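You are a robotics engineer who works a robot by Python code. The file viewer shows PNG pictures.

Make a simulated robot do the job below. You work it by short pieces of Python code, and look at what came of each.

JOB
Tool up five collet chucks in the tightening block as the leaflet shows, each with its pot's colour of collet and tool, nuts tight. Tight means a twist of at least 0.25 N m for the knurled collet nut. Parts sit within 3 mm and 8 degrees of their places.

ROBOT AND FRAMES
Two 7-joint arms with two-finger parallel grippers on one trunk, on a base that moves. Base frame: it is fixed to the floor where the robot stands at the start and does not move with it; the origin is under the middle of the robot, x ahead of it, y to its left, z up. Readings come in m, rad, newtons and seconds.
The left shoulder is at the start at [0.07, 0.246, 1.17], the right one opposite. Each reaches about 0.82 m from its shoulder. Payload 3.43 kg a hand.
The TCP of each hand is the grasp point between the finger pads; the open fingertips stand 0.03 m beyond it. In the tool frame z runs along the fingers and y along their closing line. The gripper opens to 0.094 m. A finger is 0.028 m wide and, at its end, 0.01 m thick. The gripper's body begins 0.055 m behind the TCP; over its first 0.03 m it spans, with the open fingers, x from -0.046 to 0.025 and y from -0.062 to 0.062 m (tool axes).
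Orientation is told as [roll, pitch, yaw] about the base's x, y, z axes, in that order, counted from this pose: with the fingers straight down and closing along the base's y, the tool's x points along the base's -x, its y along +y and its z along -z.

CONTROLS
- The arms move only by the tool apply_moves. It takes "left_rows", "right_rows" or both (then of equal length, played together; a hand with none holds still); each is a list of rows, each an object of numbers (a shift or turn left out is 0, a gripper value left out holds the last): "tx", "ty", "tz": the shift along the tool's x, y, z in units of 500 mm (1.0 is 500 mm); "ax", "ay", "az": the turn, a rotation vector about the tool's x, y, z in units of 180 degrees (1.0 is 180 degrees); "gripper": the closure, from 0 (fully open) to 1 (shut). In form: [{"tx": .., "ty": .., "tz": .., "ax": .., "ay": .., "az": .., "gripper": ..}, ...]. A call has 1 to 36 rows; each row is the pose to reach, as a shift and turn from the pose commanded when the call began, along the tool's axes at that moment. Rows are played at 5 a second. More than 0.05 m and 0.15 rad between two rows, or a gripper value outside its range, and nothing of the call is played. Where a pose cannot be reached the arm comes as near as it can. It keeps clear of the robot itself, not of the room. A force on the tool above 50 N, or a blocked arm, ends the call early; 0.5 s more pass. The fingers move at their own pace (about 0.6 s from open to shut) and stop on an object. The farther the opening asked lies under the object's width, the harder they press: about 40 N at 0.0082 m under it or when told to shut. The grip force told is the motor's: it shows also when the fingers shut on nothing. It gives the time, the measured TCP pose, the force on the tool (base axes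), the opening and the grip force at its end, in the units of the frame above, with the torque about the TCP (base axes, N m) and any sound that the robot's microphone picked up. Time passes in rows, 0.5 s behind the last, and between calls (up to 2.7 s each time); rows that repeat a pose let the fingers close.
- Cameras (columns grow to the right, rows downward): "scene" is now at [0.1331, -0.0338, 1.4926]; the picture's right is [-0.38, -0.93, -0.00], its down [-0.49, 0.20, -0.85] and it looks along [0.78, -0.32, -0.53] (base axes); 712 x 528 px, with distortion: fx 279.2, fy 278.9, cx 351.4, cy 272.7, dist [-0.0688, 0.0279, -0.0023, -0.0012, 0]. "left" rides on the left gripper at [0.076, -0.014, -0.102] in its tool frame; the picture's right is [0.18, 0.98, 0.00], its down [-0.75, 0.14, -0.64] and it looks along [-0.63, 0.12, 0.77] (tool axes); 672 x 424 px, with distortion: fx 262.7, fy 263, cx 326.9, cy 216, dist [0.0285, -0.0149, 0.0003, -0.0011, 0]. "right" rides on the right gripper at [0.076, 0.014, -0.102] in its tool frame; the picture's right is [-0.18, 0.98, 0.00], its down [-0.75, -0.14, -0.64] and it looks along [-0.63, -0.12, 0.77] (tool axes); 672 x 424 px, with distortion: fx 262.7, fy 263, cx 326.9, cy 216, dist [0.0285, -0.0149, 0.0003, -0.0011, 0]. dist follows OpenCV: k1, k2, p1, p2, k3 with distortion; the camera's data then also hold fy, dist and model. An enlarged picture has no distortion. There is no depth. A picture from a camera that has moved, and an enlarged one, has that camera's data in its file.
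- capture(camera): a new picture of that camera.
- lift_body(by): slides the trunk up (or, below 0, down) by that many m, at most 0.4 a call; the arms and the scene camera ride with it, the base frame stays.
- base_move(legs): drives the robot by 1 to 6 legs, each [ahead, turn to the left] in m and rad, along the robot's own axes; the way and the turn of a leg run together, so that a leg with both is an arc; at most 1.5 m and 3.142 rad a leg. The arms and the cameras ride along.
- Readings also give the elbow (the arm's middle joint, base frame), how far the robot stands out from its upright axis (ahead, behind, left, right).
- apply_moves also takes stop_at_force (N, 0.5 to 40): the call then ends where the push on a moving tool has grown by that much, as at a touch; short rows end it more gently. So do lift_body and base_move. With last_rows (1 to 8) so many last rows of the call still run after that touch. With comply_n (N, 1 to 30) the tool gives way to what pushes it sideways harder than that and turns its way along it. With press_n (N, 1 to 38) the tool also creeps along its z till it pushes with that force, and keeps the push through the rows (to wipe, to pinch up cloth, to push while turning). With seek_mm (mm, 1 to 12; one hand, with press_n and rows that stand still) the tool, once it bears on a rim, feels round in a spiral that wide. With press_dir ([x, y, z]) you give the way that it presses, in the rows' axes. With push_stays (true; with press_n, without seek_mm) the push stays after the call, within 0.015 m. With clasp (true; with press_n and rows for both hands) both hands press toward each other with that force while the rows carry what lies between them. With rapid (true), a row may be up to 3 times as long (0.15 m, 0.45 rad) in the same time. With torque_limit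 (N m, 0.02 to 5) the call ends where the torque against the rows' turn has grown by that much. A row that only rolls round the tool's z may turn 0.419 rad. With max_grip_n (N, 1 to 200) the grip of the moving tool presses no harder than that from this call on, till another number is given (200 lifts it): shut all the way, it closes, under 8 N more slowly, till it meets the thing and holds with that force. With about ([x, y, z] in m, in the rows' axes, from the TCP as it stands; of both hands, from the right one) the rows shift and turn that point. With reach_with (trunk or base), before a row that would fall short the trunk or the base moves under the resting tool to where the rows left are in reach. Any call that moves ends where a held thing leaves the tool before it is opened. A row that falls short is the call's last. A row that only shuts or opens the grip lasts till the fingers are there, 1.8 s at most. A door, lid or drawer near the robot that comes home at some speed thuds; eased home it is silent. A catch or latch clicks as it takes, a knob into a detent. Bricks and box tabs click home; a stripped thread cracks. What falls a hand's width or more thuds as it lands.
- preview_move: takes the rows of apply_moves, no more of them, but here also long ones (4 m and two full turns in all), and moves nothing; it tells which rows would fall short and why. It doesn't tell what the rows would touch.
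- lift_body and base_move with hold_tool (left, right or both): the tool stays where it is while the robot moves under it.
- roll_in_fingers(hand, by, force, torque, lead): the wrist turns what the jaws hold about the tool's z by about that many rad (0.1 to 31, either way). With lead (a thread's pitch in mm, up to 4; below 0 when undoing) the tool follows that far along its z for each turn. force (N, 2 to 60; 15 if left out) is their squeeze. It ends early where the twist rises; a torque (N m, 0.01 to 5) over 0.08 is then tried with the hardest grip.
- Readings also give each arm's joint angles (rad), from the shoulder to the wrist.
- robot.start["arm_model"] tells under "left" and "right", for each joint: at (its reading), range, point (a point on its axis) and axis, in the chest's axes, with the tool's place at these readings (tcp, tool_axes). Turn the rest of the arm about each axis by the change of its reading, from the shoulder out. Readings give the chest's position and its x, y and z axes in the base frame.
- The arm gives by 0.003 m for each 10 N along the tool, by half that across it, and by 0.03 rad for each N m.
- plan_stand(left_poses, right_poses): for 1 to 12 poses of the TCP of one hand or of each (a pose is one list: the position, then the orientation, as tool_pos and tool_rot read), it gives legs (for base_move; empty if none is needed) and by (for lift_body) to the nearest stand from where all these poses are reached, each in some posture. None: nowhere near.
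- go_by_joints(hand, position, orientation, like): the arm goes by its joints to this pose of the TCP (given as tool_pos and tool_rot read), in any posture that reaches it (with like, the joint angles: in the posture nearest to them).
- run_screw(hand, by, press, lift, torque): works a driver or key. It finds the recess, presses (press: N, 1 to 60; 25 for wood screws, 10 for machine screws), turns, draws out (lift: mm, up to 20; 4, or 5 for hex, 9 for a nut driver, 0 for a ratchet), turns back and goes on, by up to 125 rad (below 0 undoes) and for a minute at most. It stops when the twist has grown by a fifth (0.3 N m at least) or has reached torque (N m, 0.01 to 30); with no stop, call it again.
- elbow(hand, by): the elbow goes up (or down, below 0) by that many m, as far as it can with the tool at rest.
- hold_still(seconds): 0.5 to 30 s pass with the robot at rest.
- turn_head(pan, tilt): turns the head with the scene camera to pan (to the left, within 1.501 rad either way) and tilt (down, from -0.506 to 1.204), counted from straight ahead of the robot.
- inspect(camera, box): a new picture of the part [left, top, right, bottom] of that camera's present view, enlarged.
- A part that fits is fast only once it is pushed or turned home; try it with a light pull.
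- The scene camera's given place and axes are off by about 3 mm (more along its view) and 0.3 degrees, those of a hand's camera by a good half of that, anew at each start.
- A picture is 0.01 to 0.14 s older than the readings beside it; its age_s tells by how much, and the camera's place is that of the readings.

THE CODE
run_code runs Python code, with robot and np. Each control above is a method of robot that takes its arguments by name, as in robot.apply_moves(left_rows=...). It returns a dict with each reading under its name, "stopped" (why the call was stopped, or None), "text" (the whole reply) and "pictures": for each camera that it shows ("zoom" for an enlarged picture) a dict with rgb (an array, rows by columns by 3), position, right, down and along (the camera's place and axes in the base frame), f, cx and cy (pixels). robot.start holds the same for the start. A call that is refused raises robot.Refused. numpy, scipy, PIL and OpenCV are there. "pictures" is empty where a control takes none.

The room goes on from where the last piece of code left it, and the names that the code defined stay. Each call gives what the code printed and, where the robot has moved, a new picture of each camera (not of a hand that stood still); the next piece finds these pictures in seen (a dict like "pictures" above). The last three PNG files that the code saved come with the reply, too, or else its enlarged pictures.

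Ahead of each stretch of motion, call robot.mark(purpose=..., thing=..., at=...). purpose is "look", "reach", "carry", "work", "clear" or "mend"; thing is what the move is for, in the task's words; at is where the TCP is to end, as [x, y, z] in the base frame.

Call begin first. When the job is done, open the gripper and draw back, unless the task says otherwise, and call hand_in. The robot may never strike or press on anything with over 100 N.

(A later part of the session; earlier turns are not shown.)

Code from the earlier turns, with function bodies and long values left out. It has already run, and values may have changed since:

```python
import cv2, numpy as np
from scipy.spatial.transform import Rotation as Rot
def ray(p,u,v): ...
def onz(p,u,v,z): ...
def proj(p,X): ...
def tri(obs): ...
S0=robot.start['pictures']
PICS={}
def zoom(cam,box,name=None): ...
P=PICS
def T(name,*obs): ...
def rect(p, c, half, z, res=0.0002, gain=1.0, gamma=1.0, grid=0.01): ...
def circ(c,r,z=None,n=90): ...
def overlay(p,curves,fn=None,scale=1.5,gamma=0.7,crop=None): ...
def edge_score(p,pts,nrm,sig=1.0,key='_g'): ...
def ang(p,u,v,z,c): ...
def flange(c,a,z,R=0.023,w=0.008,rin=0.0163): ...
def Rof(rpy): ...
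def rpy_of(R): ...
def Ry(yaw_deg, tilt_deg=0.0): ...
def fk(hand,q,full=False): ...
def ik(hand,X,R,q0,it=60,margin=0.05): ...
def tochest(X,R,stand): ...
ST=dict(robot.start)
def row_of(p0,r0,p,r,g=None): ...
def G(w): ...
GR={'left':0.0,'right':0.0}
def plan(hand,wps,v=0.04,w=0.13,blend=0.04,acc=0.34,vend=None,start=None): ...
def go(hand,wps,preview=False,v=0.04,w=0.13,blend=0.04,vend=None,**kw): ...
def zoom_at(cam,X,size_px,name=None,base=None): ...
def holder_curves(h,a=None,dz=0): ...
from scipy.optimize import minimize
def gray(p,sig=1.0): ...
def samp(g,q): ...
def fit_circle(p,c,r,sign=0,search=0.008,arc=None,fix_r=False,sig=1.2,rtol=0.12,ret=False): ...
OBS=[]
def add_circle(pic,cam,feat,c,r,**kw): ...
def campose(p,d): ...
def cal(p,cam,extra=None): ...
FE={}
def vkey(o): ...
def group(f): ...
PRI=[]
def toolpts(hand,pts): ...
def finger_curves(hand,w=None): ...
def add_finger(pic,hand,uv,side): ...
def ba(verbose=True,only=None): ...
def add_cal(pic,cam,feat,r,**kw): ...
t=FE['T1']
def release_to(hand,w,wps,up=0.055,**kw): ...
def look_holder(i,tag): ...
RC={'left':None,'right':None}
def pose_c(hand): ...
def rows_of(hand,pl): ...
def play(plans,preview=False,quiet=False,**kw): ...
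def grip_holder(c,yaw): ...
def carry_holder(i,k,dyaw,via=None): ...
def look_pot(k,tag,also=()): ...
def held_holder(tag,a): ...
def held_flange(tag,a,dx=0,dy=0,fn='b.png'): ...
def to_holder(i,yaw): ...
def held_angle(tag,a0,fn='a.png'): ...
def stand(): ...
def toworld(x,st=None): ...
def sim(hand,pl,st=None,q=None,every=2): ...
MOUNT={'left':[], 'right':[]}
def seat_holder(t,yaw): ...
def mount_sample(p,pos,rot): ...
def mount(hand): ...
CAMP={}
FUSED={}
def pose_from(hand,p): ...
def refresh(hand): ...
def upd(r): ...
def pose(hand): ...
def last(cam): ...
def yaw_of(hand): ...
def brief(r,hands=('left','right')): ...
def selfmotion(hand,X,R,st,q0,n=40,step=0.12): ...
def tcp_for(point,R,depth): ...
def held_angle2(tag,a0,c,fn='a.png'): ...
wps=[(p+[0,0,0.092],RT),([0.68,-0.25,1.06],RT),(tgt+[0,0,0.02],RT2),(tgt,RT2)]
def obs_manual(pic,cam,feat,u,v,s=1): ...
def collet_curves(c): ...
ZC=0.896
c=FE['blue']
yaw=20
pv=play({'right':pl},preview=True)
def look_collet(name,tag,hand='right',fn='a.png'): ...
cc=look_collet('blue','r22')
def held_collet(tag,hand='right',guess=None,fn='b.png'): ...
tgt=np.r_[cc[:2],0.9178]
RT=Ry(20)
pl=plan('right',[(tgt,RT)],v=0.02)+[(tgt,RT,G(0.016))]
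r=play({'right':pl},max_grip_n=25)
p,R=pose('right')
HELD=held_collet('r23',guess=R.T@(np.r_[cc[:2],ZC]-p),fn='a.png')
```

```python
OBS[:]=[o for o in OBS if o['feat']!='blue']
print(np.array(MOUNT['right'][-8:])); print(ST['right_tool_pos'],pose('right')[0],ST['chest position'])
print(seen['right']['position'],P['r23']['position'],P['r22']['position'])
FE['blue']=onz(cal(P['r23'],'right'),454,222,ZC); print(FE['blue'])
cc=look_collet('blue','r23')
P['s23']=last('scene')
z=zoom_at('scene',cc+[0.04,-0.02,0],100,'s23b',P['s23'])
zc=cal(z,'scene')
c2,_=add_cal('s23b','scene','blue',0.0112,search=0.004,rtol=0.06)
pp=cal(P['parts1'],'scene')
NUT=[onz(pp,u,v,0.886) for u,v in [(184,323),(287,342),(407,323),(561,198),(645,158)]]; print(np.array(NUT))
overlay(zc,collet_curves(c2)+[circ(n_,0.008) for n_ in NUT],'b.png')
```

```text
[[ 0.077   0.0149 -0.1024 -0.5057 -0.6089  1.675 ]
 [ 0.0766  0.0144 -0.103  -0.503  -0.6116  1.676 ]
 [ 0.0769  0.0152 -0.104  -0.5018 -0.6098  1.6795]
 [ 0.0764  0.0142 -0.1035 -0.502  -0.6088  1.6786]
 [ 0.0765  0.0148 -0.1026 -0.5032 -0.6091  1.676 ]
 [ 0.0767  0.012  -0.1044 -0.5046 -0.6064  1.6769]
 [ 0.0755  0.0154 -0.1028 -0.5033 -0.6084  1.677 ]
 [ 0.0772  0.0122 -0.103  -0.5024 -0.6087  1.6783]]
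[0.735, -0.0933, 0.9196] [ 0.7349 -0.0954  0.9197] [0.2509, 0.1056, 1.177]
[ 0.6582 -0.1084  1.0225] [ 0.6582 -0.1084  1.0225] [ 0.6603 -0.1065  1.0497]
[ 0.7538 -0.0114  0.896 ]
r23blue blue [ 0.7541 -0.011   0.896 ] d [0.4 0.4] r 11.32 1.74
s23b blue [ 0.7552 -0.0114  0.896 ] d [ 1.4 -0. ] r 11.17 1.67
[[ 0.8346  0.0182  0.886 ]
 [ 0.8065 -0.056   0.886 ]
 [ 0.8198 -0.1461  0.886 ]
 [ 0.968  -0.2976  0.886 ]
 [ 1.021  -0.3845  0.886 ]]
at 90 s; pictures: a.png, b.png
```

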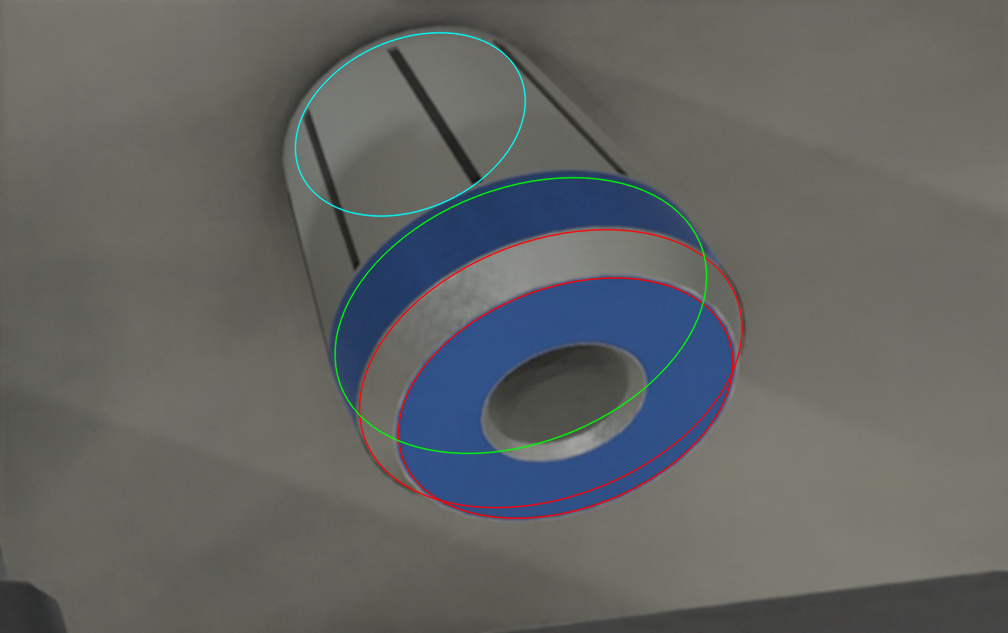

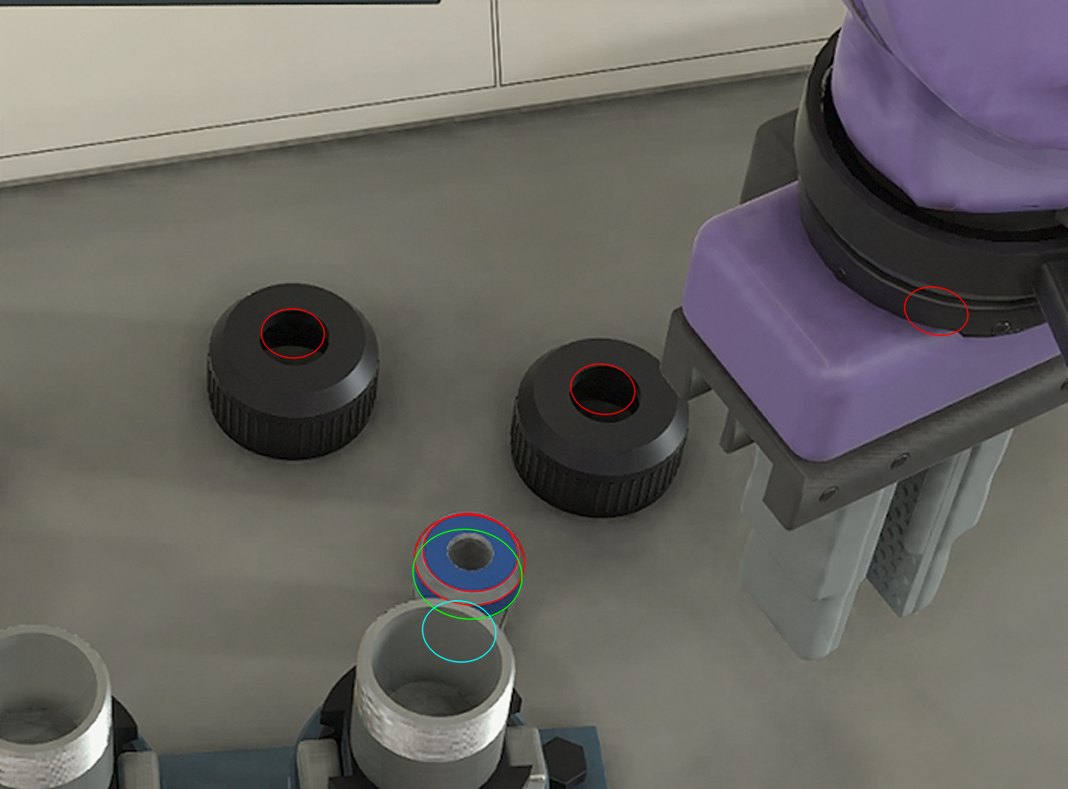

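```python
PRED={'left':None,'right':None}; KF={'left':None,'right':None}
def refresh(hand):
    p=robot.capture(camera=hand)['pictures'][hand]; CAMP[hand]=p
    m=mount_sample(p,ST[hand+'_tool_pos'],ST[hand+'_tool_rot'])
    if not any(np.allclose(m,x) for x in MOUNT[hand]) and np.linalg.norm(m[:3]-mount(hand)[0])<0.005: MOUNT[hand].append(m)
    pc,Rc=pose_from(hand,p); pt=np.array(ST[hand+'_tool_pos']); Rt=Rof(ST[hand+'_tool_rot'])
    pm=(pc+pt)/2; Rm=Rot.from_matrix([Rc,Rt]).mean().as_matrix(); var=0.0006**2
    if PRED[hand] is not None:
        pp,vp=PRED[hand]
        if np.linalg.norm(pp-pm)<0.003:
            k=vp/(vp+var); pm=pp+k*(pm-pp); var=k*var
    PRED[hand]=None; KF[hand]=var; FUSED[hand]=(pm,Rm); RAW[hand]=(pc,pt); return p
RAW={}
def upd(r,hands=None):
    for k,v in r.items():
        if k not in('pictures','text'): ST[k]=v
    for h in (list(FUSED) if hands is None else hands): FUSED.pop(h,None)
    return r
def anchor(z,hand):
    p,R=pose(hand); t,Rm=mount(hand); M=R@Rm
    z['position']=p+R@t; z['right']=M[:,0]; z['down']=M[:,1]; z['along']=M[:,2]; return z
def last(cam):
    if cam=='scene': return robot.capture(camera=cam)['pictures'][cam]
    pose(cam); return anchor(dict(CAMP[cam]),cam)
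def zoom(cam,box,name=None):
    z=robot.inspect(camera=cam,box=[int(b) for b in box])['pictures']['zoom']
    if cam!='scene': anchor(z,cam)
    if name: PICS[name]=z
    return z
def zoom_at(cam,X,size_px,name=None,base=None):
    p=base if base is not None else last(cam)
    u,v=proj(p,X)[0]; h,w=p['rgb'].shape[:2]; a=size_px/2; b=a*h/w
    l=int(np.clip(u-a,0,w-2*a)); t=int(np.clip(v-b,0,h-2*b))
    return zoom(cam,[l,t,l+int(2*a),t+int(2*b)],name)
LAST={}
def play(plans,preview=False,quiet=False,**kw):
    N=max(len(p) for p in plans.values())
    plans={h:p+[p[-1]]*(N-len(p)) for h,p in plans.items()}
    if preview:
        idx=np.unique(np.round(np.linspace(0,N-1,min(N,36))).astype(int))
        r=robot.preview_move(**{h+'_rows':rows_of(h,[p[i] for i in idx]) for h,p in plans.items()}); print(N,'rows;',r['text']); return r
    i=0
    while i<N:
        n=N-i if N-i<=36 else min(36,(N-i+1)//2 if N-i<=72 else 36)
        p0={h:pose(h)[0] for h in plans}; v0={h:KF[h] or 1e-6 for h in plans}
        r=upd(robot.apply_moves(**{h+'_rows':rows_of(h,p[i:i+n]) for h,p in plans.items()},**kw)); LAST['r']=r
        for h,p in plans.items():
            e=p[i+n-1]
            if e[2] is not None: GR[h]=e[2]
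            free=not r['stopped'] and not any(k in kw for k in('press_n','comply_n'))
            PRED[h]=(e[0],v0[h]+0.0005**2+(0.003*np.linalg.norm(e[0]-p0[h]))**2) if free else None
            Rm=pose(h)[1]; d=Rot.from_matrix(e[1].T@Rm).as_rotvec()
            RC[h]=e[1]@Rot.from_rotvec(0.3*d).as_matrix() if np.linalg.norm(d)<0.02 else Rm
        i+=n
        if r['stopped']: break
    if not quiet: brief(r,tuple(plans))
    return r
def brief(r,hands=('left','right')):
    print('t',r.get('clock'),'stopped:',r.get('stopped'))
    for h in hands:
        p,R=pose(h)
        print(h,p,'(cam,tool dev',np.round((np.array(RAW[h])-p)*1000,1).tolist(),') rot',np.round(np.degrees(rpy_of(R)),2),'F',r[h+'_wrist_force'],'T',r[h+'_torque'],'w',r[h+'_width'],'g',r[h+'_grasp_force'],'q',np.round(r[h+'_joint angles'],2),'elb',np.round(r[h+'_elbow'],2))
    known=('clock','left_','right_','trunk travel','robot x','stands out','chest ','head pan','stopped in','left joints allow','right joints allow')
    for l in r['text'].split('\n'):
        if l.strip() and not l.startswith(known): print('  |',l)
FUSED.clear()
FE['blue']=np.array([0.7546,-0.0112,ZC]); c=FE['blue']; p,R=pose('right'); RT=Ry(10)
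wps=[(np.r_[p[:2],0.952],R,G(0.03)),(np.r_[c[:2],0.952],RT,G(0.042)),(np.r_[c[:2],0.944],RT,G(0.042))]
pv=go('right',wps,preview=True,blend=0.015); assert 'every row is in reach' in pv['text']
robot.mark(purpose='mend',thing='blue collet',at=list(np.r_[c[:2],0.908]))
r=go('right',wps,blend=0.015,v=0.03)
cc=look_collet('blue','r25')
```

```text
6 rows; every row is in reach
t 92.1 stopped: None
right [ 0.7558 -0.0114  0.9433] (cam,tool dev [[0.7, 1.0, -0.8], [0.5, -1.1, 0.0]] ) rot [ 0.14  0.08 10.18] F [-0.5, 0.7, -0.2] T [0.02, -0.01, 0.0] w 0.0417 g 0.0 q [ 1.07  1.34  1.98  2.14 -1.1  -1.89  1.61] elb [ 0.6  -0.31  1.14]
r25blue blue [ 0.7536 -0.0107  0.896 ] d [-1.   0.5] r 11.23 1.79
at 92 s; pictures: scene, right, a.png
```

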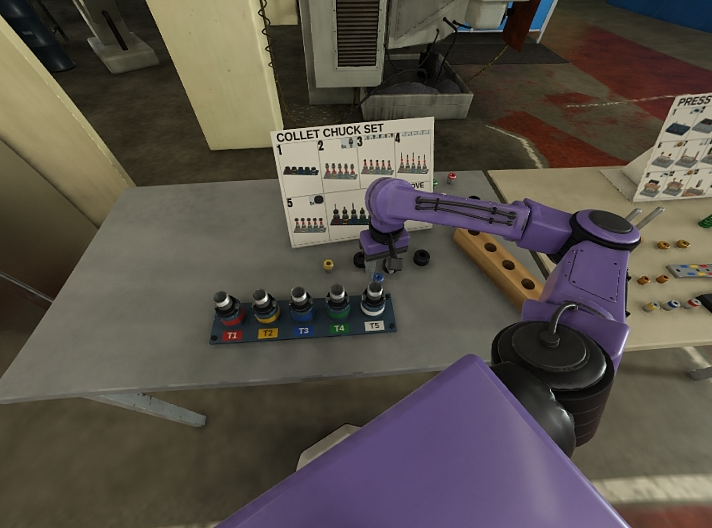

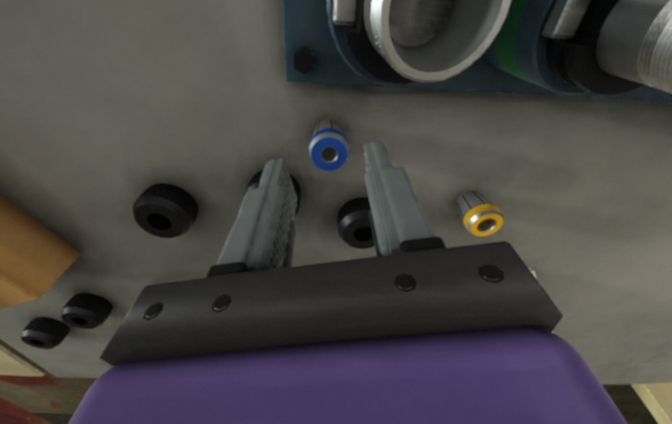

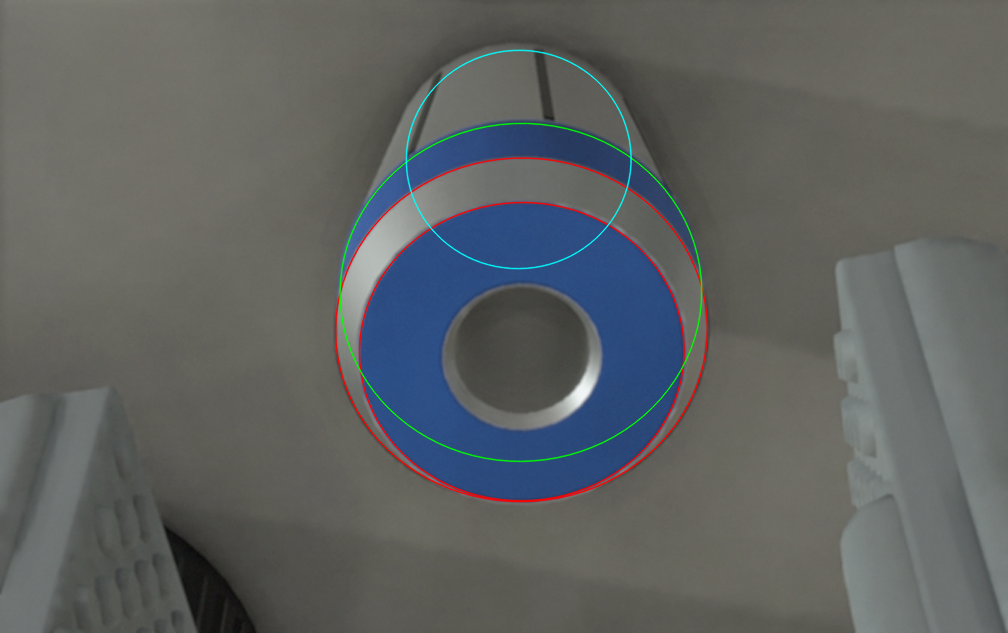

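```python
def grip_collet(cc,RT,depth=0.019,hand='right'):
    tgt=np.r_[cc[:2],cc[2]-depth]-RT[:,2]*0.03
    pl=plan(hand,[(tgt,RT,G(0.034))],v=0.02)+[(tgt,RT,G(0.029)),(tgt,RT,G(0.016))]
    return play({hand:pl},max_grip_n=20)
r=grip_collet(cc,Ry(10))
p,R=pose('right'); HELD=held_collet('r26',guess=R.T@(np.r_[cc[:2],ZC]-p),fn='a.png')
```

```text
t 94.4 stopped: None
right [ 0.7534 -0.0115  0.9077] (cam,tool dev [[-0.2, -0.9, 0.4], [-0.2, -0.3, 0.7]] ) rot [ 0.06 -0.3  10.2 ] F [0.3, 0.8, -0.2] T [-0.03, 0.03, -0.02] w 0.0237 g 19.5 q [ 1.01  1.33  1.92  2.13 -1.23 -1.78  1.57] elb [ 0.6  -0.31  1.14]
held [-0.0007  0.      0.0117] 11.26 1.54
at 94 s; pictures: scene, right, a.png
```

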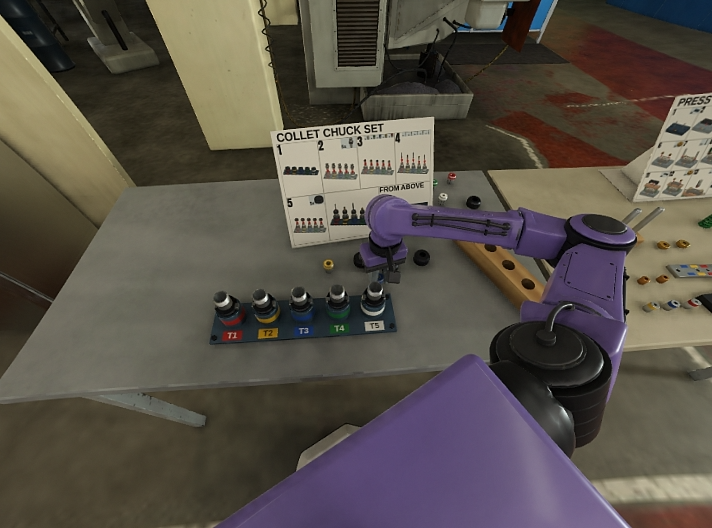

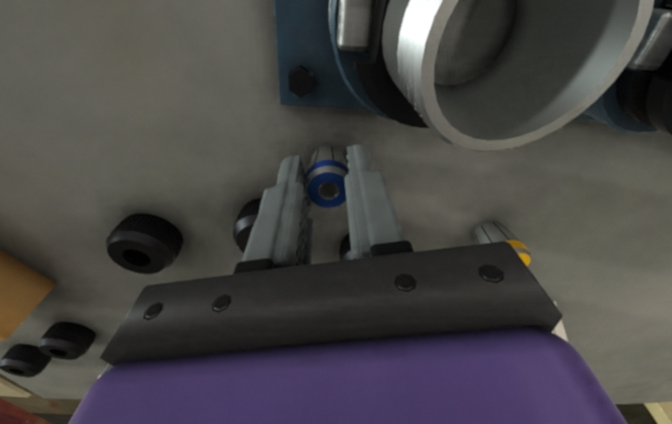

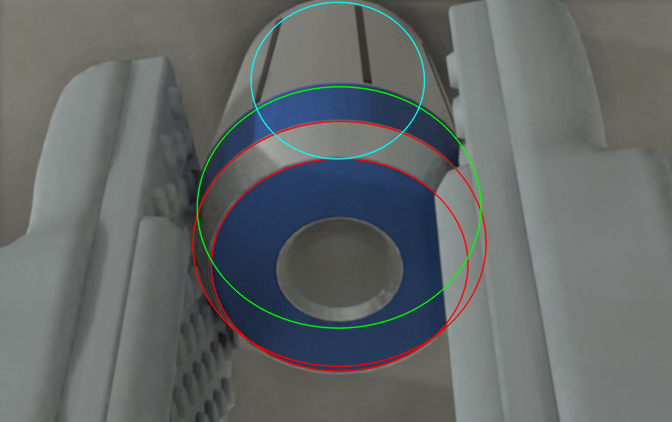

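```python
def look_nose(k,tag,hand='right',fn='c.png',half=110):
    P[tag]=last(hand); f='N%d'%k; y=yaw_of(hand); z=zoom_at(hand,FE[f],112,tag+f,P[tag]); zc=cal(z,hand)
    cc,rr,s=fit_circle(zc,FE[f],0.0132,sign=1,search=0.002,arc=(y+180-half,y+180+half),fix_r=True)
    overlay(zc,[circ(cc,rr),circ(cc,0.016,cc[2]-0.001)],fn,scale=1); print(f,cc,'d',np.round((cc-FE[f])[:2]*1000,1),round(s,2)); return cc
t=FE['N3']; RT=Ry(15); tgt=np.r_[t[:2]-(RT@HELD)[:2],1.03]
wps=[(np.r_[p[:2],1.045],Ry(10)),(tgt+[0,0,0.015],RT),(tgt,RT)]
pv=go('right',wps,preview=True,blend=0.025); assert 'every row is in reach' in pv['text']
robot.mark(purpose='carry',thing='blue collet',at=list(np.r_[tgt[:2],0.998]))
r=go('right',wps,blend=0.025)
HELD=held_collet('r27',guess=HELD)
n=look_nose(3,'r27')
```

```text
12 rows; every row is in reach
t 97.3 stopped: None
right [0.6925 0.1798 1.0294] (cam,tool dev [[0.3, -0.1, -0.3], [0.5, -0.1, -0.2]] ) rot [ 0.06 -0.1  14.56] F [0.6, -0.6, -1.1] T [0.02, -0.02, -0.01] w 0.0237 g 19.9 q [ 1.4   0.69  1.87  1.99 -0.81 -2.26  2.24] elb [ 0.7  -0.15  1.14]
held [-0.0007 -0.      0.0117] 11.26 1.48
N3 [0.691  0.1802 0.9672] d [-1. -0.] 1.54
at 97 s; pictures: scene, right, b.png, c.png
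```

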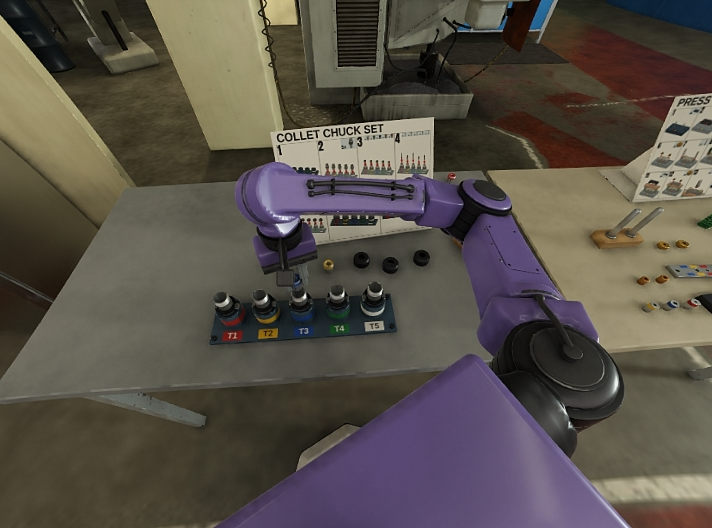

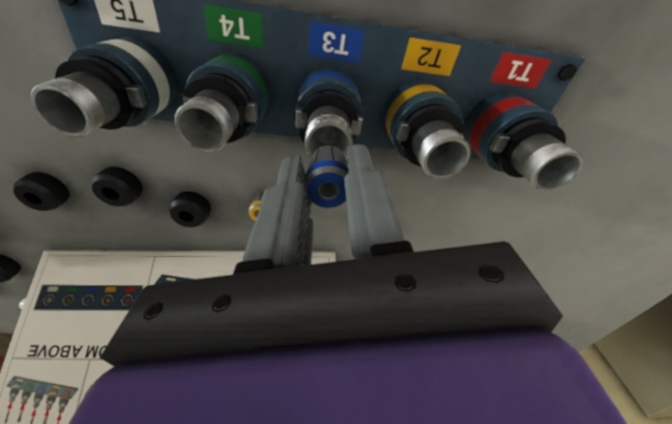

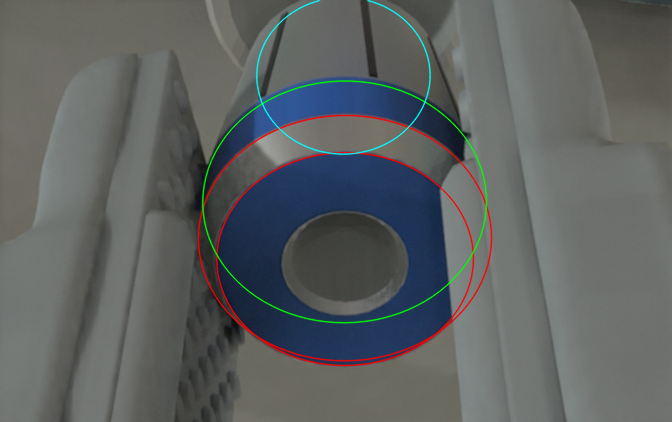

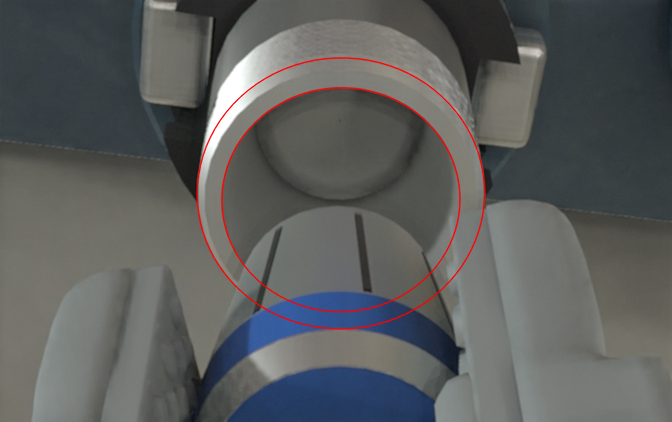

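```python
xy=n[:2]-(RT@HELD)[:2]
r=go('right',[(np.r_[xy,1.018],RT),(np.r_[xy,0.992],RT)],v=0.012,blend=0.005,stop_at_force=4)
HELD2=held_collet('r28',guess=HELD)
```

```text
t 99.4 stopped: None
right [0.69   0.18   0.9933] (cam,tool dev [[-0.4, -0.1, 0.3], [0.0, 0.1, 1.5]] ) rot [-0.06 -0.03 15.2 ] F [-0.4, -1.4, 0.9] T [-0.07, -0.03, 0.03] w 0.0237 g 19.9 q [ 1.31  0.69  1.87  2.   -0.92 -2.21  2.19] elb [ 0.69 -0.15  1.12]
held [-0.0006 -0.      0.0117] 11.25 1.54
at 99 s; pictures: scene, right, b.png
```

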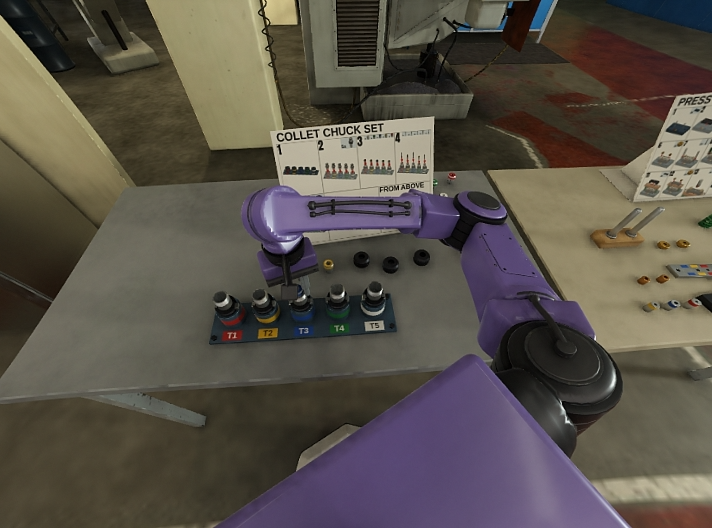

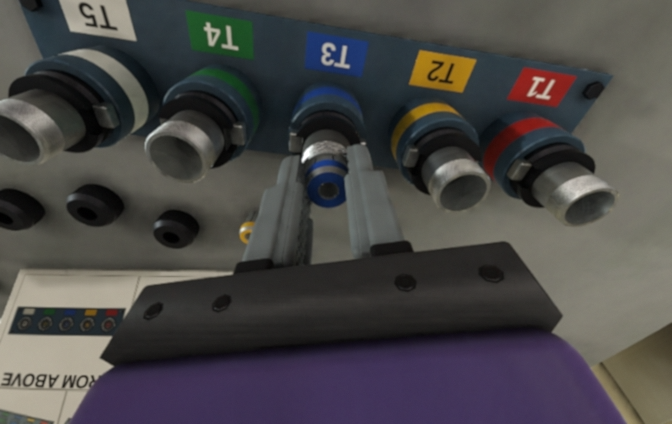

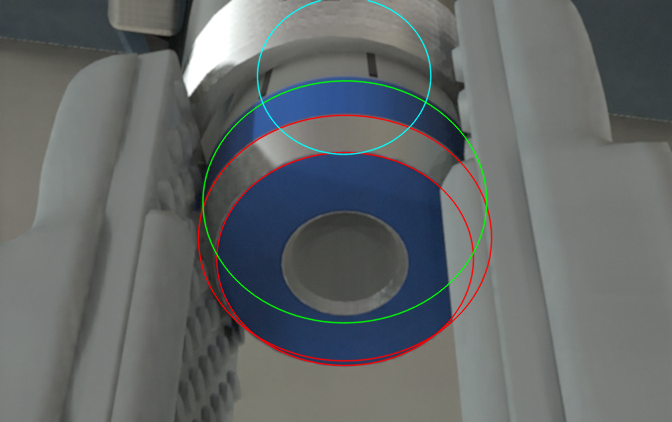

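```python
c=FE['yellow']; RT=Ry(15)
pl=release_to('right',0.042,[(np.r_[c[:2],1.025],RT),(np.r_[c[:2],0.944],RT)],up=0.04,blend=0.02)
pv=play({'right':pl},preview=True); assert 'every row is in reach' in pv['text']
robot.mark(purpose='reach',thing='yellow collet',at=list(np.r_[c[:2],0.907]))
r=play({'right':pl})
cc=look_collet('yellow','r29')
z=zoom_at('scene',FE['N3'],60,'s29')
overlay(cal(z,'scene'),collet_curves(FE['N3']+[0,0,0.009])[:3],'b.png')
```

```text
11 rows; every row is in reach
t 102.0 stopped: None
right [0.8157 0.1087 0.9428] (cam,tool dev [[-0.5, -0.3, 0.0], [-0.1, 0.5, -1.3]] ) rot [-0.08 -0.03 15.16] F [0.7, 0.2, -0.7] T [0.02, -0.01, 0.0] w 0.0419 g 0.0 q [ 1.09  0.82  2.05  1.73 -1.14 -2.14  1.69] elb [ 0.67 -0.19  1.09]
r29yellow yellow [0.8145 0.1094 0.896 ] d [-1.6  0.9] r 11.28 1.77
at 102 s; pictures: scene, right, a.png, b.png
```

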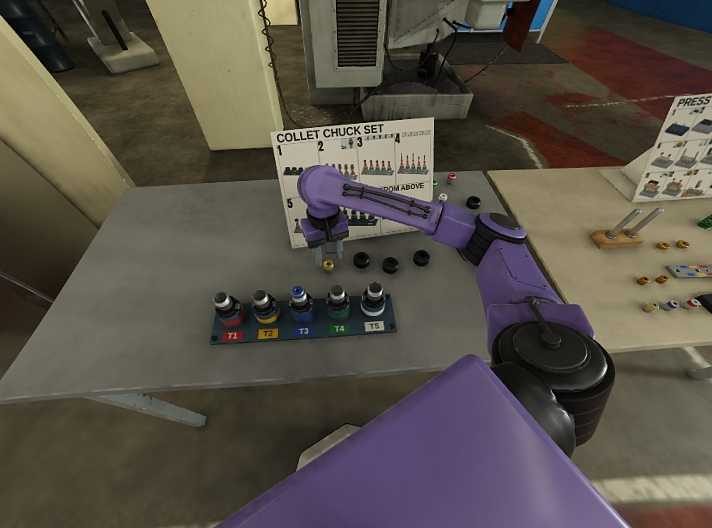

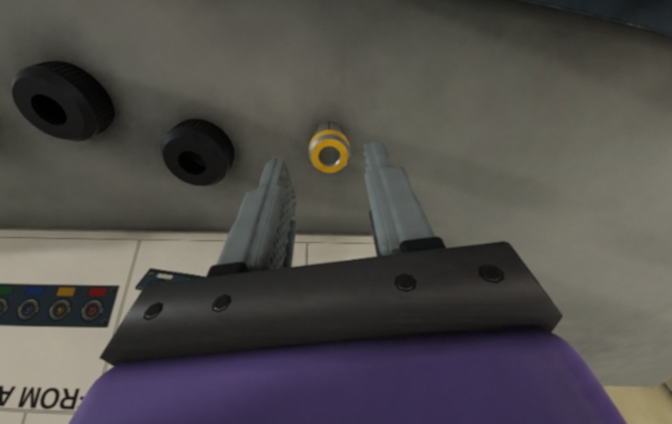

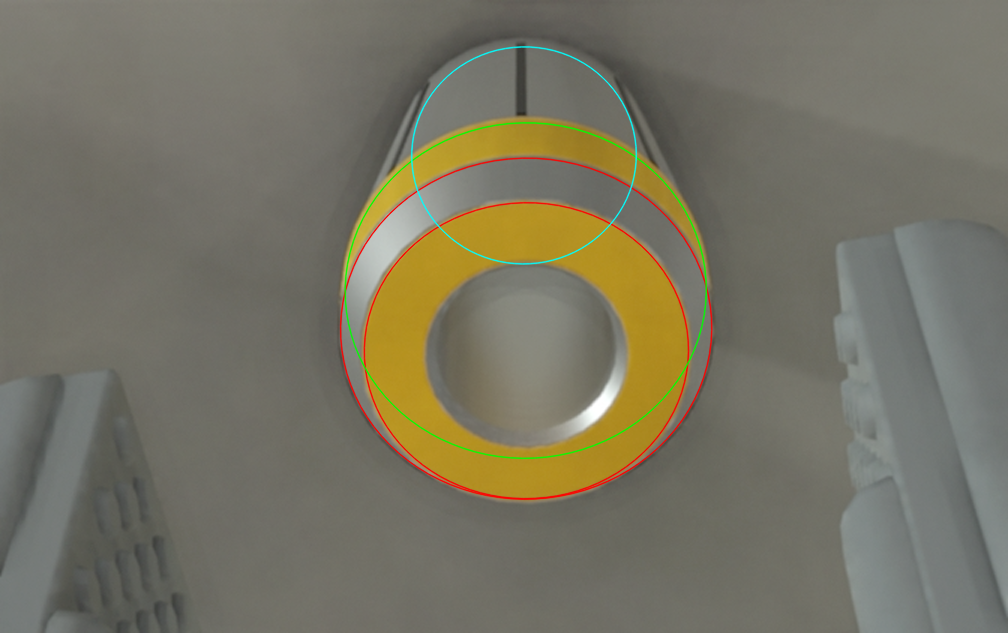

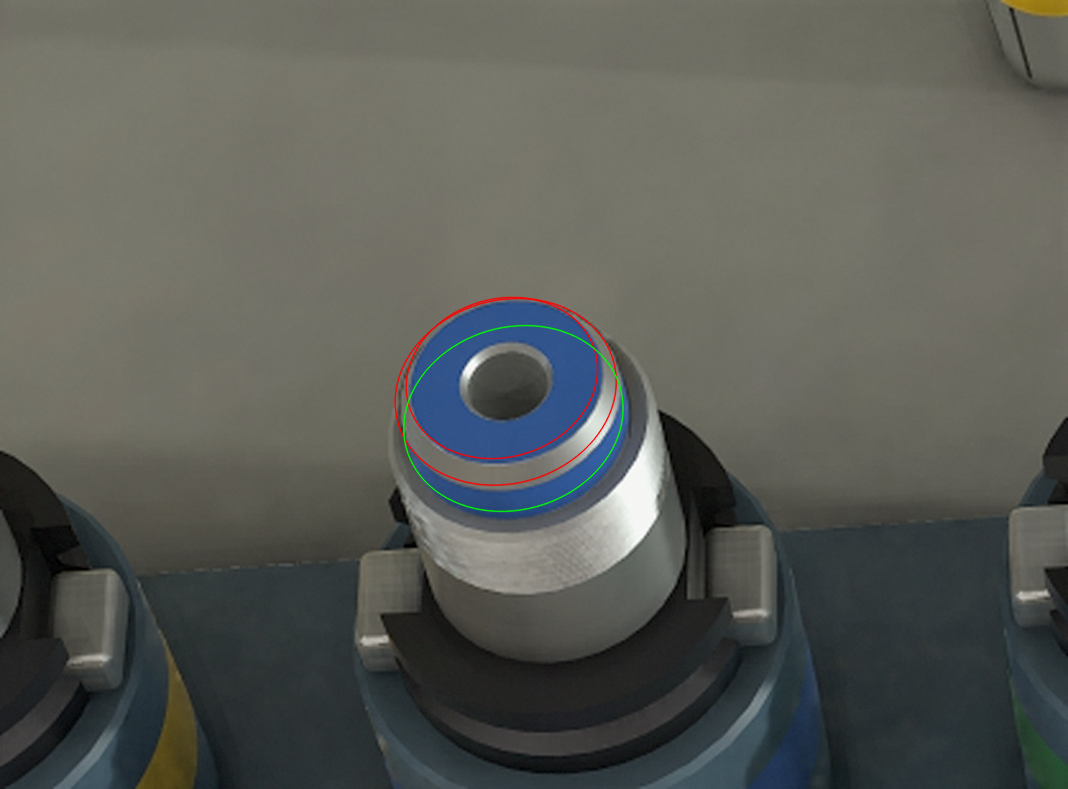

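```python
r=grip_collet(cc,Ry(15))
p,R=pose('right'); HELD=held_collet('r30',guess=R.T@(np.r_[cc[:2],ZC]-p),fn='a.png')
assert 0.021<r['right_width']<0.028 and r['right_grasp_force']>10
t=FE['N2']; RT=Ry(25); tgt=np.r_[t[:2]-(RT@HELD)[:2],1.03]
wps=[(np.r_[p[:2],1.05],Ry(15)),(tgt+[0,0,0.02],RT),(tgt,RT)]
pv=go('right',wps,preview=True,blend=0.03); assert 'every row is in reach' in pv['text']
robot.mark(purpose='carry',thing='yellow collet',at=list(np.r_[tgt[:2],0.994]))
r=go('right',wps,blend=0.03)
HELD=held_collet('r31',guess=HELD)
n=look_nose(2,'r31')
```

```text
t 104.2 stopped: None
right [0.8134 0.1094 0.9066] (cam,tool dev [[-0.5, -0.4, -0.2], [-1.1, 0.5, -0.3]] ) rot [-0.05  0.02 14.66] F [-0.5, 0.5, 0.1] T [0.03, -0.02, -0.02] w 0.025 g 19.4 q [ 1.01  0.81  2.05  1.71 -1.24 -2.06  1.64] elb [ 0.67 -0.19  1.07]
held [-0.001  -0.0002  0.0106] 11.29 1.45
12 rows; every row is in reach
t 107.0 stopped: None
right [0.696  0.2627 1.0299] (cam,tool dev [[-0.6, 1.2, -0.5], [0.9, -0.5, 0.4]] ) rot [-0.29  0.08 24.99] F [0.1, -0.6, -0.8] T [-0.04, 0.01, -0.02] w 0.025 g 19.6 q [ 1.4   0.4   1.87  1.7  -0.86 -2.3   2.08] elb [ 0.7  -0.07  1.14]
held [-0.001  -0.0001  0.0106] 11.33 1.46
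N2 [0.6961 0.2611 0.9671] d [-0.6 -1.1] 1.58
at 107 s; pictures: scene, right, a.png, b.png, c.png
```

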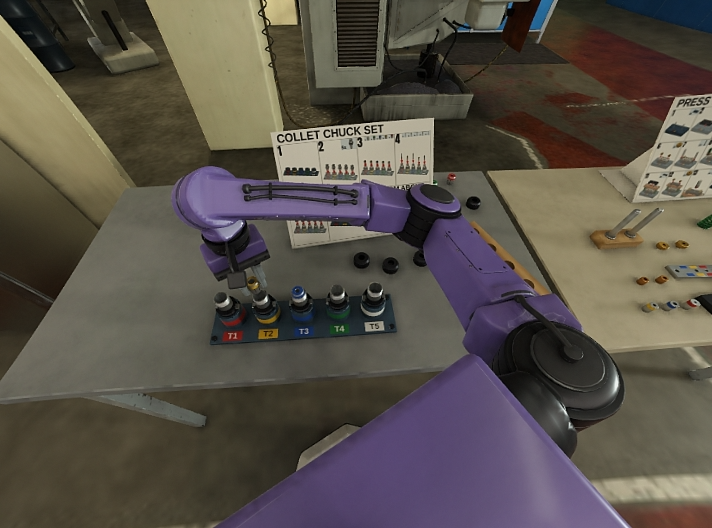

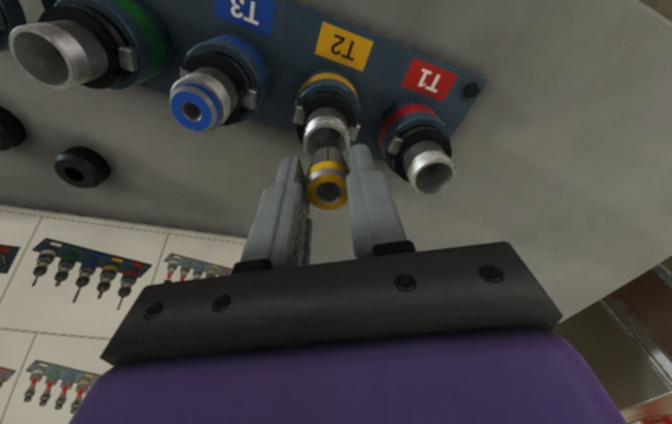

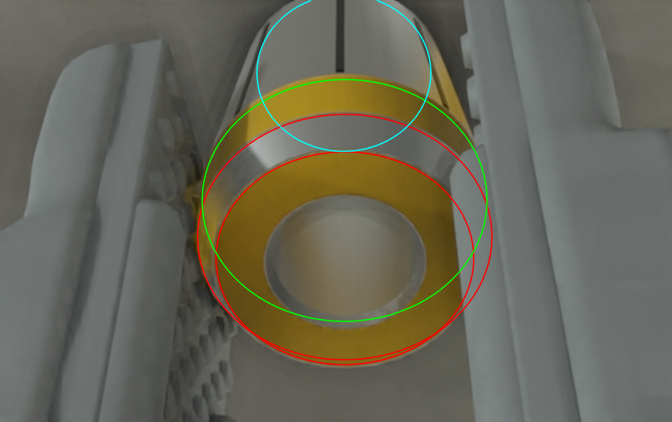

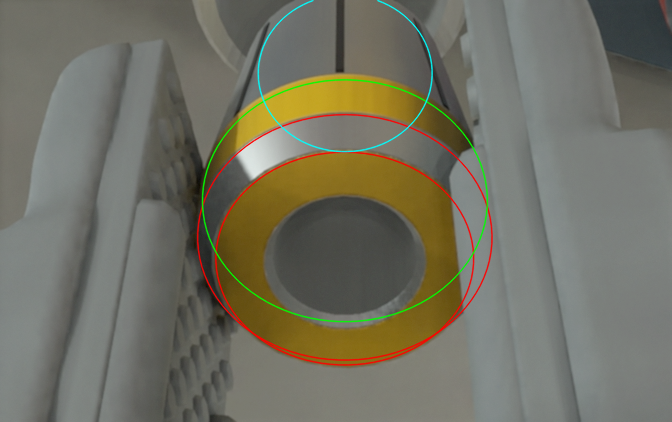

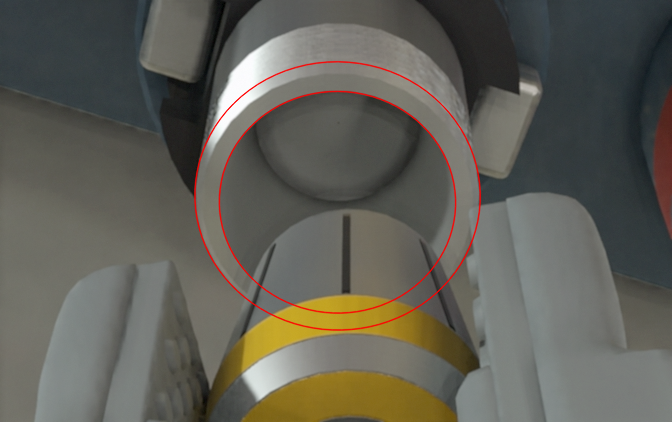

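```python
xy=n[:2]-(RT@HELD)[:2]
r=go('right',[(np.r_[xy,1.018],RT),(np.r_[xy,0.990],RT)],v=0.012,blend=0.005,stop_at_force=4)
def tobase(X,st=None):
    bx,by,th,cz=stand() if st is None else st
    return Rot.from_euler('z',-th).apply(np.array(X)-[bx,by,0])
sc=P['sc3']
for z_ in (1.22,1.26,1.3): print('chest',z_,[tobase(onz(sc,u,v,z_)) for u,v in [(222,526),(475,355),(628,526)]])
for z_ in (0.2,0.3,0.4): print('base',z_,[tobase(onz(sc,u,v,z_)) for u,v in [(297,460),(345,424),(360,428)]],[tobase(onz(P['r19'],u,v,z_)) for u,v in [(595,62),(645,0),(485,25)]],[onz(P['sc1'],u,v,z_) for u,v in [(318,494),(370,488),(293,527),(410,527)]])
```

```text
t 109.5 stopped: stopped in row 7 (right hand): the force on the tool changed by as much as was asked; the commanded pose now lies on the row's line, as far along as the tool got
right [0.695  0.2608 0.9935] (cam,tool dev [[-0.3, -0.7, -0.0], [0.3, 0.7, 0.0]] ) rot [-0.26  0.01 25.02] F [-0.1, -0.3, 0.8] T [0.06, -0.03, -0.04] w 0.025 g 19.5 q [ 1.32  0.41  1.86  1.72 -0.97 -2.25  2.04] elb [ 0.7  -0.07  1.12]
chest 1.22 [array([0.128 , 0.0535, 1.22  ]), array([ 0.1257, -0.1753,  1.22  ]), array([-0.0107, -0.1769,  1.22  ])]
chest 1.26 [array([0.1256, 0.0384, 1.26  ]), array([ 0.1237, -0.1527,  1.26  ]), array([ 0.0097, -0.154 ,  1.26  ])]
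chest 1.3 [array([0.1231, 0.0234, 1.3   ]), array([ 0.1216, -0.13  ,  1.3   ]), array([ 0.0301, -0.131 ,  1.3   ])]
base 0.2 [array([0.2349, 0.1312, 0.2   ]), array([ 0.2489, -0.0906,  0.2   ]), array([ 0.2046, -0.1348,  0.2   ])] [array([0.2229, 0.1267, 0.2   ]), array([0.0982, 0.2309, 0.2   ]), array([ 0.0641, -0.1714,  0.2   ])] [array([0.246 , 0.1031, 0.2   ]), array([ 0.2455, -0.0891,  0.2   ]), array([0.1617, 0.1903, 0.2   ]), array([ 0.1219, -0.2111,  0.2   ])]
base 0.3 [array([0.2252, 0.1179, 0.3   ]), array([ 0.2382, -0.0864,  0.3   ]), array([ 0.1974, -0.1271,  0.3   ])] [array([0.2071, 0.0469, 0.3   ]), array([0.0965, 0.1393, 0.3   ]), array([ 0.0663, -0.2174,  0.3   ])] [array([0.2369, 0.0943, 0.3   ]), array([ 0.2365, -0.0827,  0.3   ]), array([0.1592, 0.1747, 0.3   ]), array([ 0.1226, -0.1952,  0.3   ])]
base 0.4 [array([0.2156, 0.1045, 0.4   ]), array([ 0.2274, -0.0823,  0.4   ]), array([ 0.1902, -0.1195,  0.4   ])] [array([ 0.1913, -0.0328,  0.4   ]), array([0.0948, 0.0478, 0.4   ]), array([ 0.0685, -0.2634,  0.4   ])] [array([0.2279, 0.0856, 0.4   ]), array([ 0.2274, -0.0763,  0.4   ]), array([0.1568, 0.1591, 0.4   ]), array([ 0.1233, -0.1792,  0.4   ])]
at 110 s; pictures: scene, right
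```

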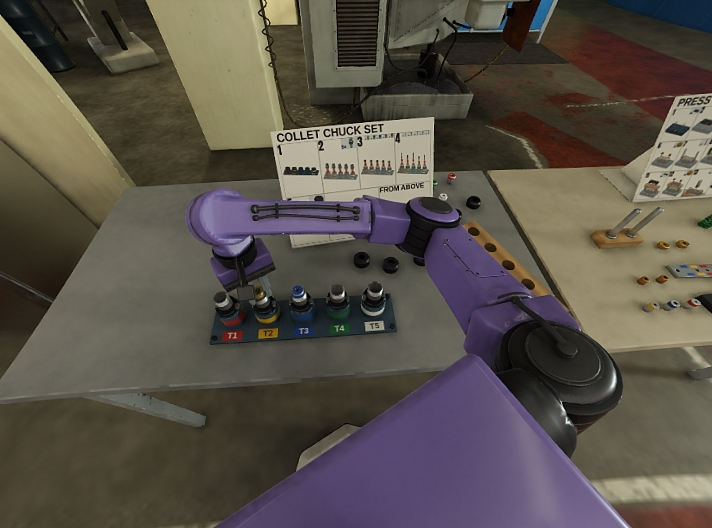

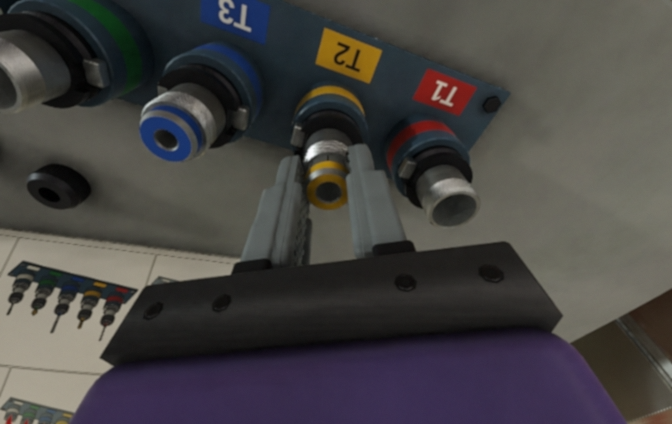

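```python
pp=cal(P['parts1'],'scene')
for k,(u,v) in dict(white=(523,143),green=(497,97),red=(571,78)).items(): FE[k]=onz(pp,u,v,ZC); print(k,FE[k])
r3=cal(P['r3'],'right')
print([onz(r3,u,v,ZC) for u,v in [(311,196),(308,227),(268,230)]])
print('leaf BR',onz(pp,468,252,0.862),onz(r3,364,141,0.862),'back corner',onz(r3,341,227,0.862),'BL',onz(r3,594,177,0.862))
print('top R',tri([(cal(P['sc3'],'scene'),435,114.5),(cal(P['sc2'],'scene'),383,139.5),(cal(S0['scene'],'scene'),296,219)]))
print('top L',tri([(cal(P['sc3'],'scene'),269.5,127),(cal(P['sc2'],'scene'),253,146),(r3,648,366)]))
def arcs(start,legs,n=8):
    x,y,th=start; out=[]
    for L,a in legs:
        for i in range(n):
            l=L/n;d=a/n; x+=l*np.cos(th+d/2)*np.sinc(d/2/np.pi); y+=l*np.sin(th+d/2)*np.sinc(d/2/np.pi); th+=d; out.append((x,y,th))
    return np.array(out)
def solve_legs(start,goal,x0):
    f=lambda v:np.sum(np.sqrt(v[0::2]**2+(0.3*v[1::2])**2+1e-6))
    o=minimize(f,np.array(x0,float).ravel(),constraints=dict(type='eq',fun=lambda v:arcs(start,v.reshape(-1,2))[-1]-goal),method='SLSQP')
    return o.x.reshape(-1,2),o.fun
B3=np.array([0.32,-0.12,0.7])
legs,c=solve_legs(ST['robot x, y, heading'],B3,[[-0.1,0.8],[-0.2,0],[0.2,-0.5]]); print(legs,c); print(arcs(ST['robot x, y, heading'],legs,3))
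stB=(*B3,1.177)
q=np.array(ST['right_joint angles'])
for n_,X,R in [('white',FE['white']+[0,0,0.011],Ry(90,10)),('T5',FE['N5']+[0,0,0.03],Ry(20,10)),('green',FE['green']+[0,0,0.011],Ry(80,12)),('T4',FE['N4']+[0,0,0.03],Ry(50,12)),('red',FE['red']+[0,0,0.011],Ry(10,15)),('T1',FE['N1']+[0,0,0.03],Ry(70,15)),('T1hi',FE['N1']+[0,0,0.07],Ry(70,15))]:
    q,e=ik('right',*tochest(X,R,stB),q); pts=fk('right',q,True)[2]
    print(n_,round(e,4),np.round(q,2),'elb',np.round(toworld(pts[3],stB),2),'wr',np.round(toworld(pts[5],stB),3))
```

```text
white [ 1.0381 -0.2793  0.896 ]
green [ 1.1161 -0.272   0.896 ]
red [ 1.1438 -0.3474  0.896 ]
[array([ 1.0367, -0.28  ,  0.896 ]), array([ 1.1106, -0.2721,  0.896 ]), array([ 1.1358, -0.3471,  0.896 ])]
leaf BR [ 0.9331 -0.2149  0.862 ] [ 0.9322 -0.2123  0.862 ] back corner [ 1.1258 -0.2003  0.862 ] BL [0.9061 0.2126 0.862 ]
top R (array([ 1.0858, -0.2097,  1.1255]), [0.0004960746162161817, 0.0013876479087556381, 0.0009016791646938443])
top L (array([1.0543, 0.2137, 1.1304]), [0.002806059238829934, 0.0015482721968625658, 0.0043181490323589405])
[[ 0.1935  0.8281]
 [-0.293   0.4563]
 [-0.083  -0.9905]] 0.9468697519068467
[[ 0.3074  0.1387  0.682 ]
 [ 0.3513  0.1857  0.9581]
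 [ 0.3807  0.2429  1.2341]
 [ 0.3555  0.1486  1.3862]
 [ 0.345   0.0516  1.5384]
 [ 0.3492 -0.0459  1.6905]
 [ 0.348  -0.0734  1.3603]
 [ 0.3379 -0.099   1.0302]
 [ 0.32   -0.12    0.7   ]]
white 0.0001 [ 0.86  1.54  2.06  1.41 -0.96 -1.5  -0.61] elb [ 0.75 -0.46  1.16] wr [ 1.038 -0.312  1.094]
T5 0.0001 [ 1.48  0.87  1.68  2.37 -1.05 -2.08  2.53] elb [ 0.82 -0.28  1.16] wr [0.651 0.005 1.184]
green 0.0 [ 1.08  1.25  2.01  0.92 -1.   -1.62 -0.59] elb [ 0.79 -0.4   1.13] wr [ 1.109 -0.311  1.093]
T4 0.0 [ 2.03  0.6   1.15  2.13 -1.13 -1.41  1.71] elb [ 0.8  -0.22  1.28] wr [0.662 0.068 1.183]
red 0.0 [ 2.16  1.21  0.32  0.99 -0.72 -1.03  0.33] elb [ 0.79 -0.4   1.21] wr [ 1.095 -0.356  1.091]
T1 0.0 [ 2.08 -0.34  0.64  0.96 -0.24 -1.08  0.6 ] elb [ 0.65 -0.02  1.29] wr [0.685 0.298 1.181]
T1hi 0.0 [ 2.14 -0.32  0.68  0.94 -0.19 -1.17  0.62] elb [ 0.64 -0.03  1.3 ] wr [0.685 0.298 1.221]
at 110 s; pictures: none, as the robot has not moved
```

```python
def edge_x(y): return 0.508+(y+0.457)*0.0603
def solve_legs(start,goal,x0,gap=0.2):
    f=lambda v:np.sum(np.sqrt(v[0::2]**2+(0.3*v[1::2])**2+1e-6))
    def g(v):
        a=arcs(start,v.reshape(-1,2)); return edge_x(a[:,1])-gap-a[:,0]
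    o=minimize(f,np.array(x0,float).ravel(),constraints=[dict(type='eq',fun=lambda v:arcs(start,v.reshape(-1,2))[-1]-goal),dict(type='ineq',fun=g)],method='SLSQP')
    return o.x.reshape(-1,2),o.fun
legs,c=solve_legs(ST['robot x, y, heading'],B3,[[0.1,0.8],[-0.2,0.4],[-0.05,-0.9]]); print(legs,c); print(arcs(ST['robot x, y, heading'],legs,3))
rel=np.array([0.35,-0.55,0]); st=stand()
tgt=toworld(rel,(st[0],st[1],st[2],1.15)); RT=Ry(60); print(tgt)
pl=release_to('right',0.042,[(tgt,RT)],up=0.07,blend=0.04)
q=sim('right',pl,every=4)
pv=play({'right':pl},preview=True)
```

```text
[[ 0.1578  0.9514]
 [-0.3216  0.3046]
 [-0.0257 -0.9619]] 0.9501526734053434
[[ 0.2966  0.1334  0.7231]
 [ 0.3299  0.1738  1.0403]
 [ 0.349   0.2226  1.3574]
 [ 0.3316  0.1169  1.4589]
 [ 0.3251  0.01    1.5604]
 [ 0.3294 -0.0971  1.6619]
 [ 0.3288 -0.1056  1.3413]
 [ 0.3256 -0.1135  1.0206]
 [ 0.32   -0.12    0.7   ]]
[ 0.79   -0.2619  1.15  ]
0 [0.695 0.261 0.993] err 0.0000 q [ 1.32  0.41  1.86  1.72 -0.97 -2.25  2.04] elbow [ 0.696 -0.067  1.116]
4 [0.702 0.221 1.07 ] err 0.0000 q [ 1.5   0.53  1.88  1.8  -0.69 -2.36  2.07] elbow [ 0.703 -0.101  1.167]
8 [0.73  0.068 1.095] err 0.0000 q [ 1.45  1.03  2.03  2.07 -0.49 -2.48  1.76] elbow [ 0.664 -0.24   1.169]
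12 [ 0.758 -0.085  1.121] err 0.0000 q [ 1.34  1.48  2.22  2.08 -0.37 -2.54  1.21] elbow [ 0.574 -0.335  1.183]
16 [ 0.785 -0.233  1.145] err 0.0000 q [ 1.35  1.74  2.22  1.84 -0.35 -2.6   0.6 ] elbow [ 0.508 -0.367  1.2  ]
18 [ 0.79  -0.262  1.15 ] err 0.0001 q [ 1.36  1.75  2.21  1.76 -0.35 -2.64  0.5 ] elbow [ 0.504 -0.369  1.201]
19 rows; every row is in reach
at 110 s; pictures: scene
```

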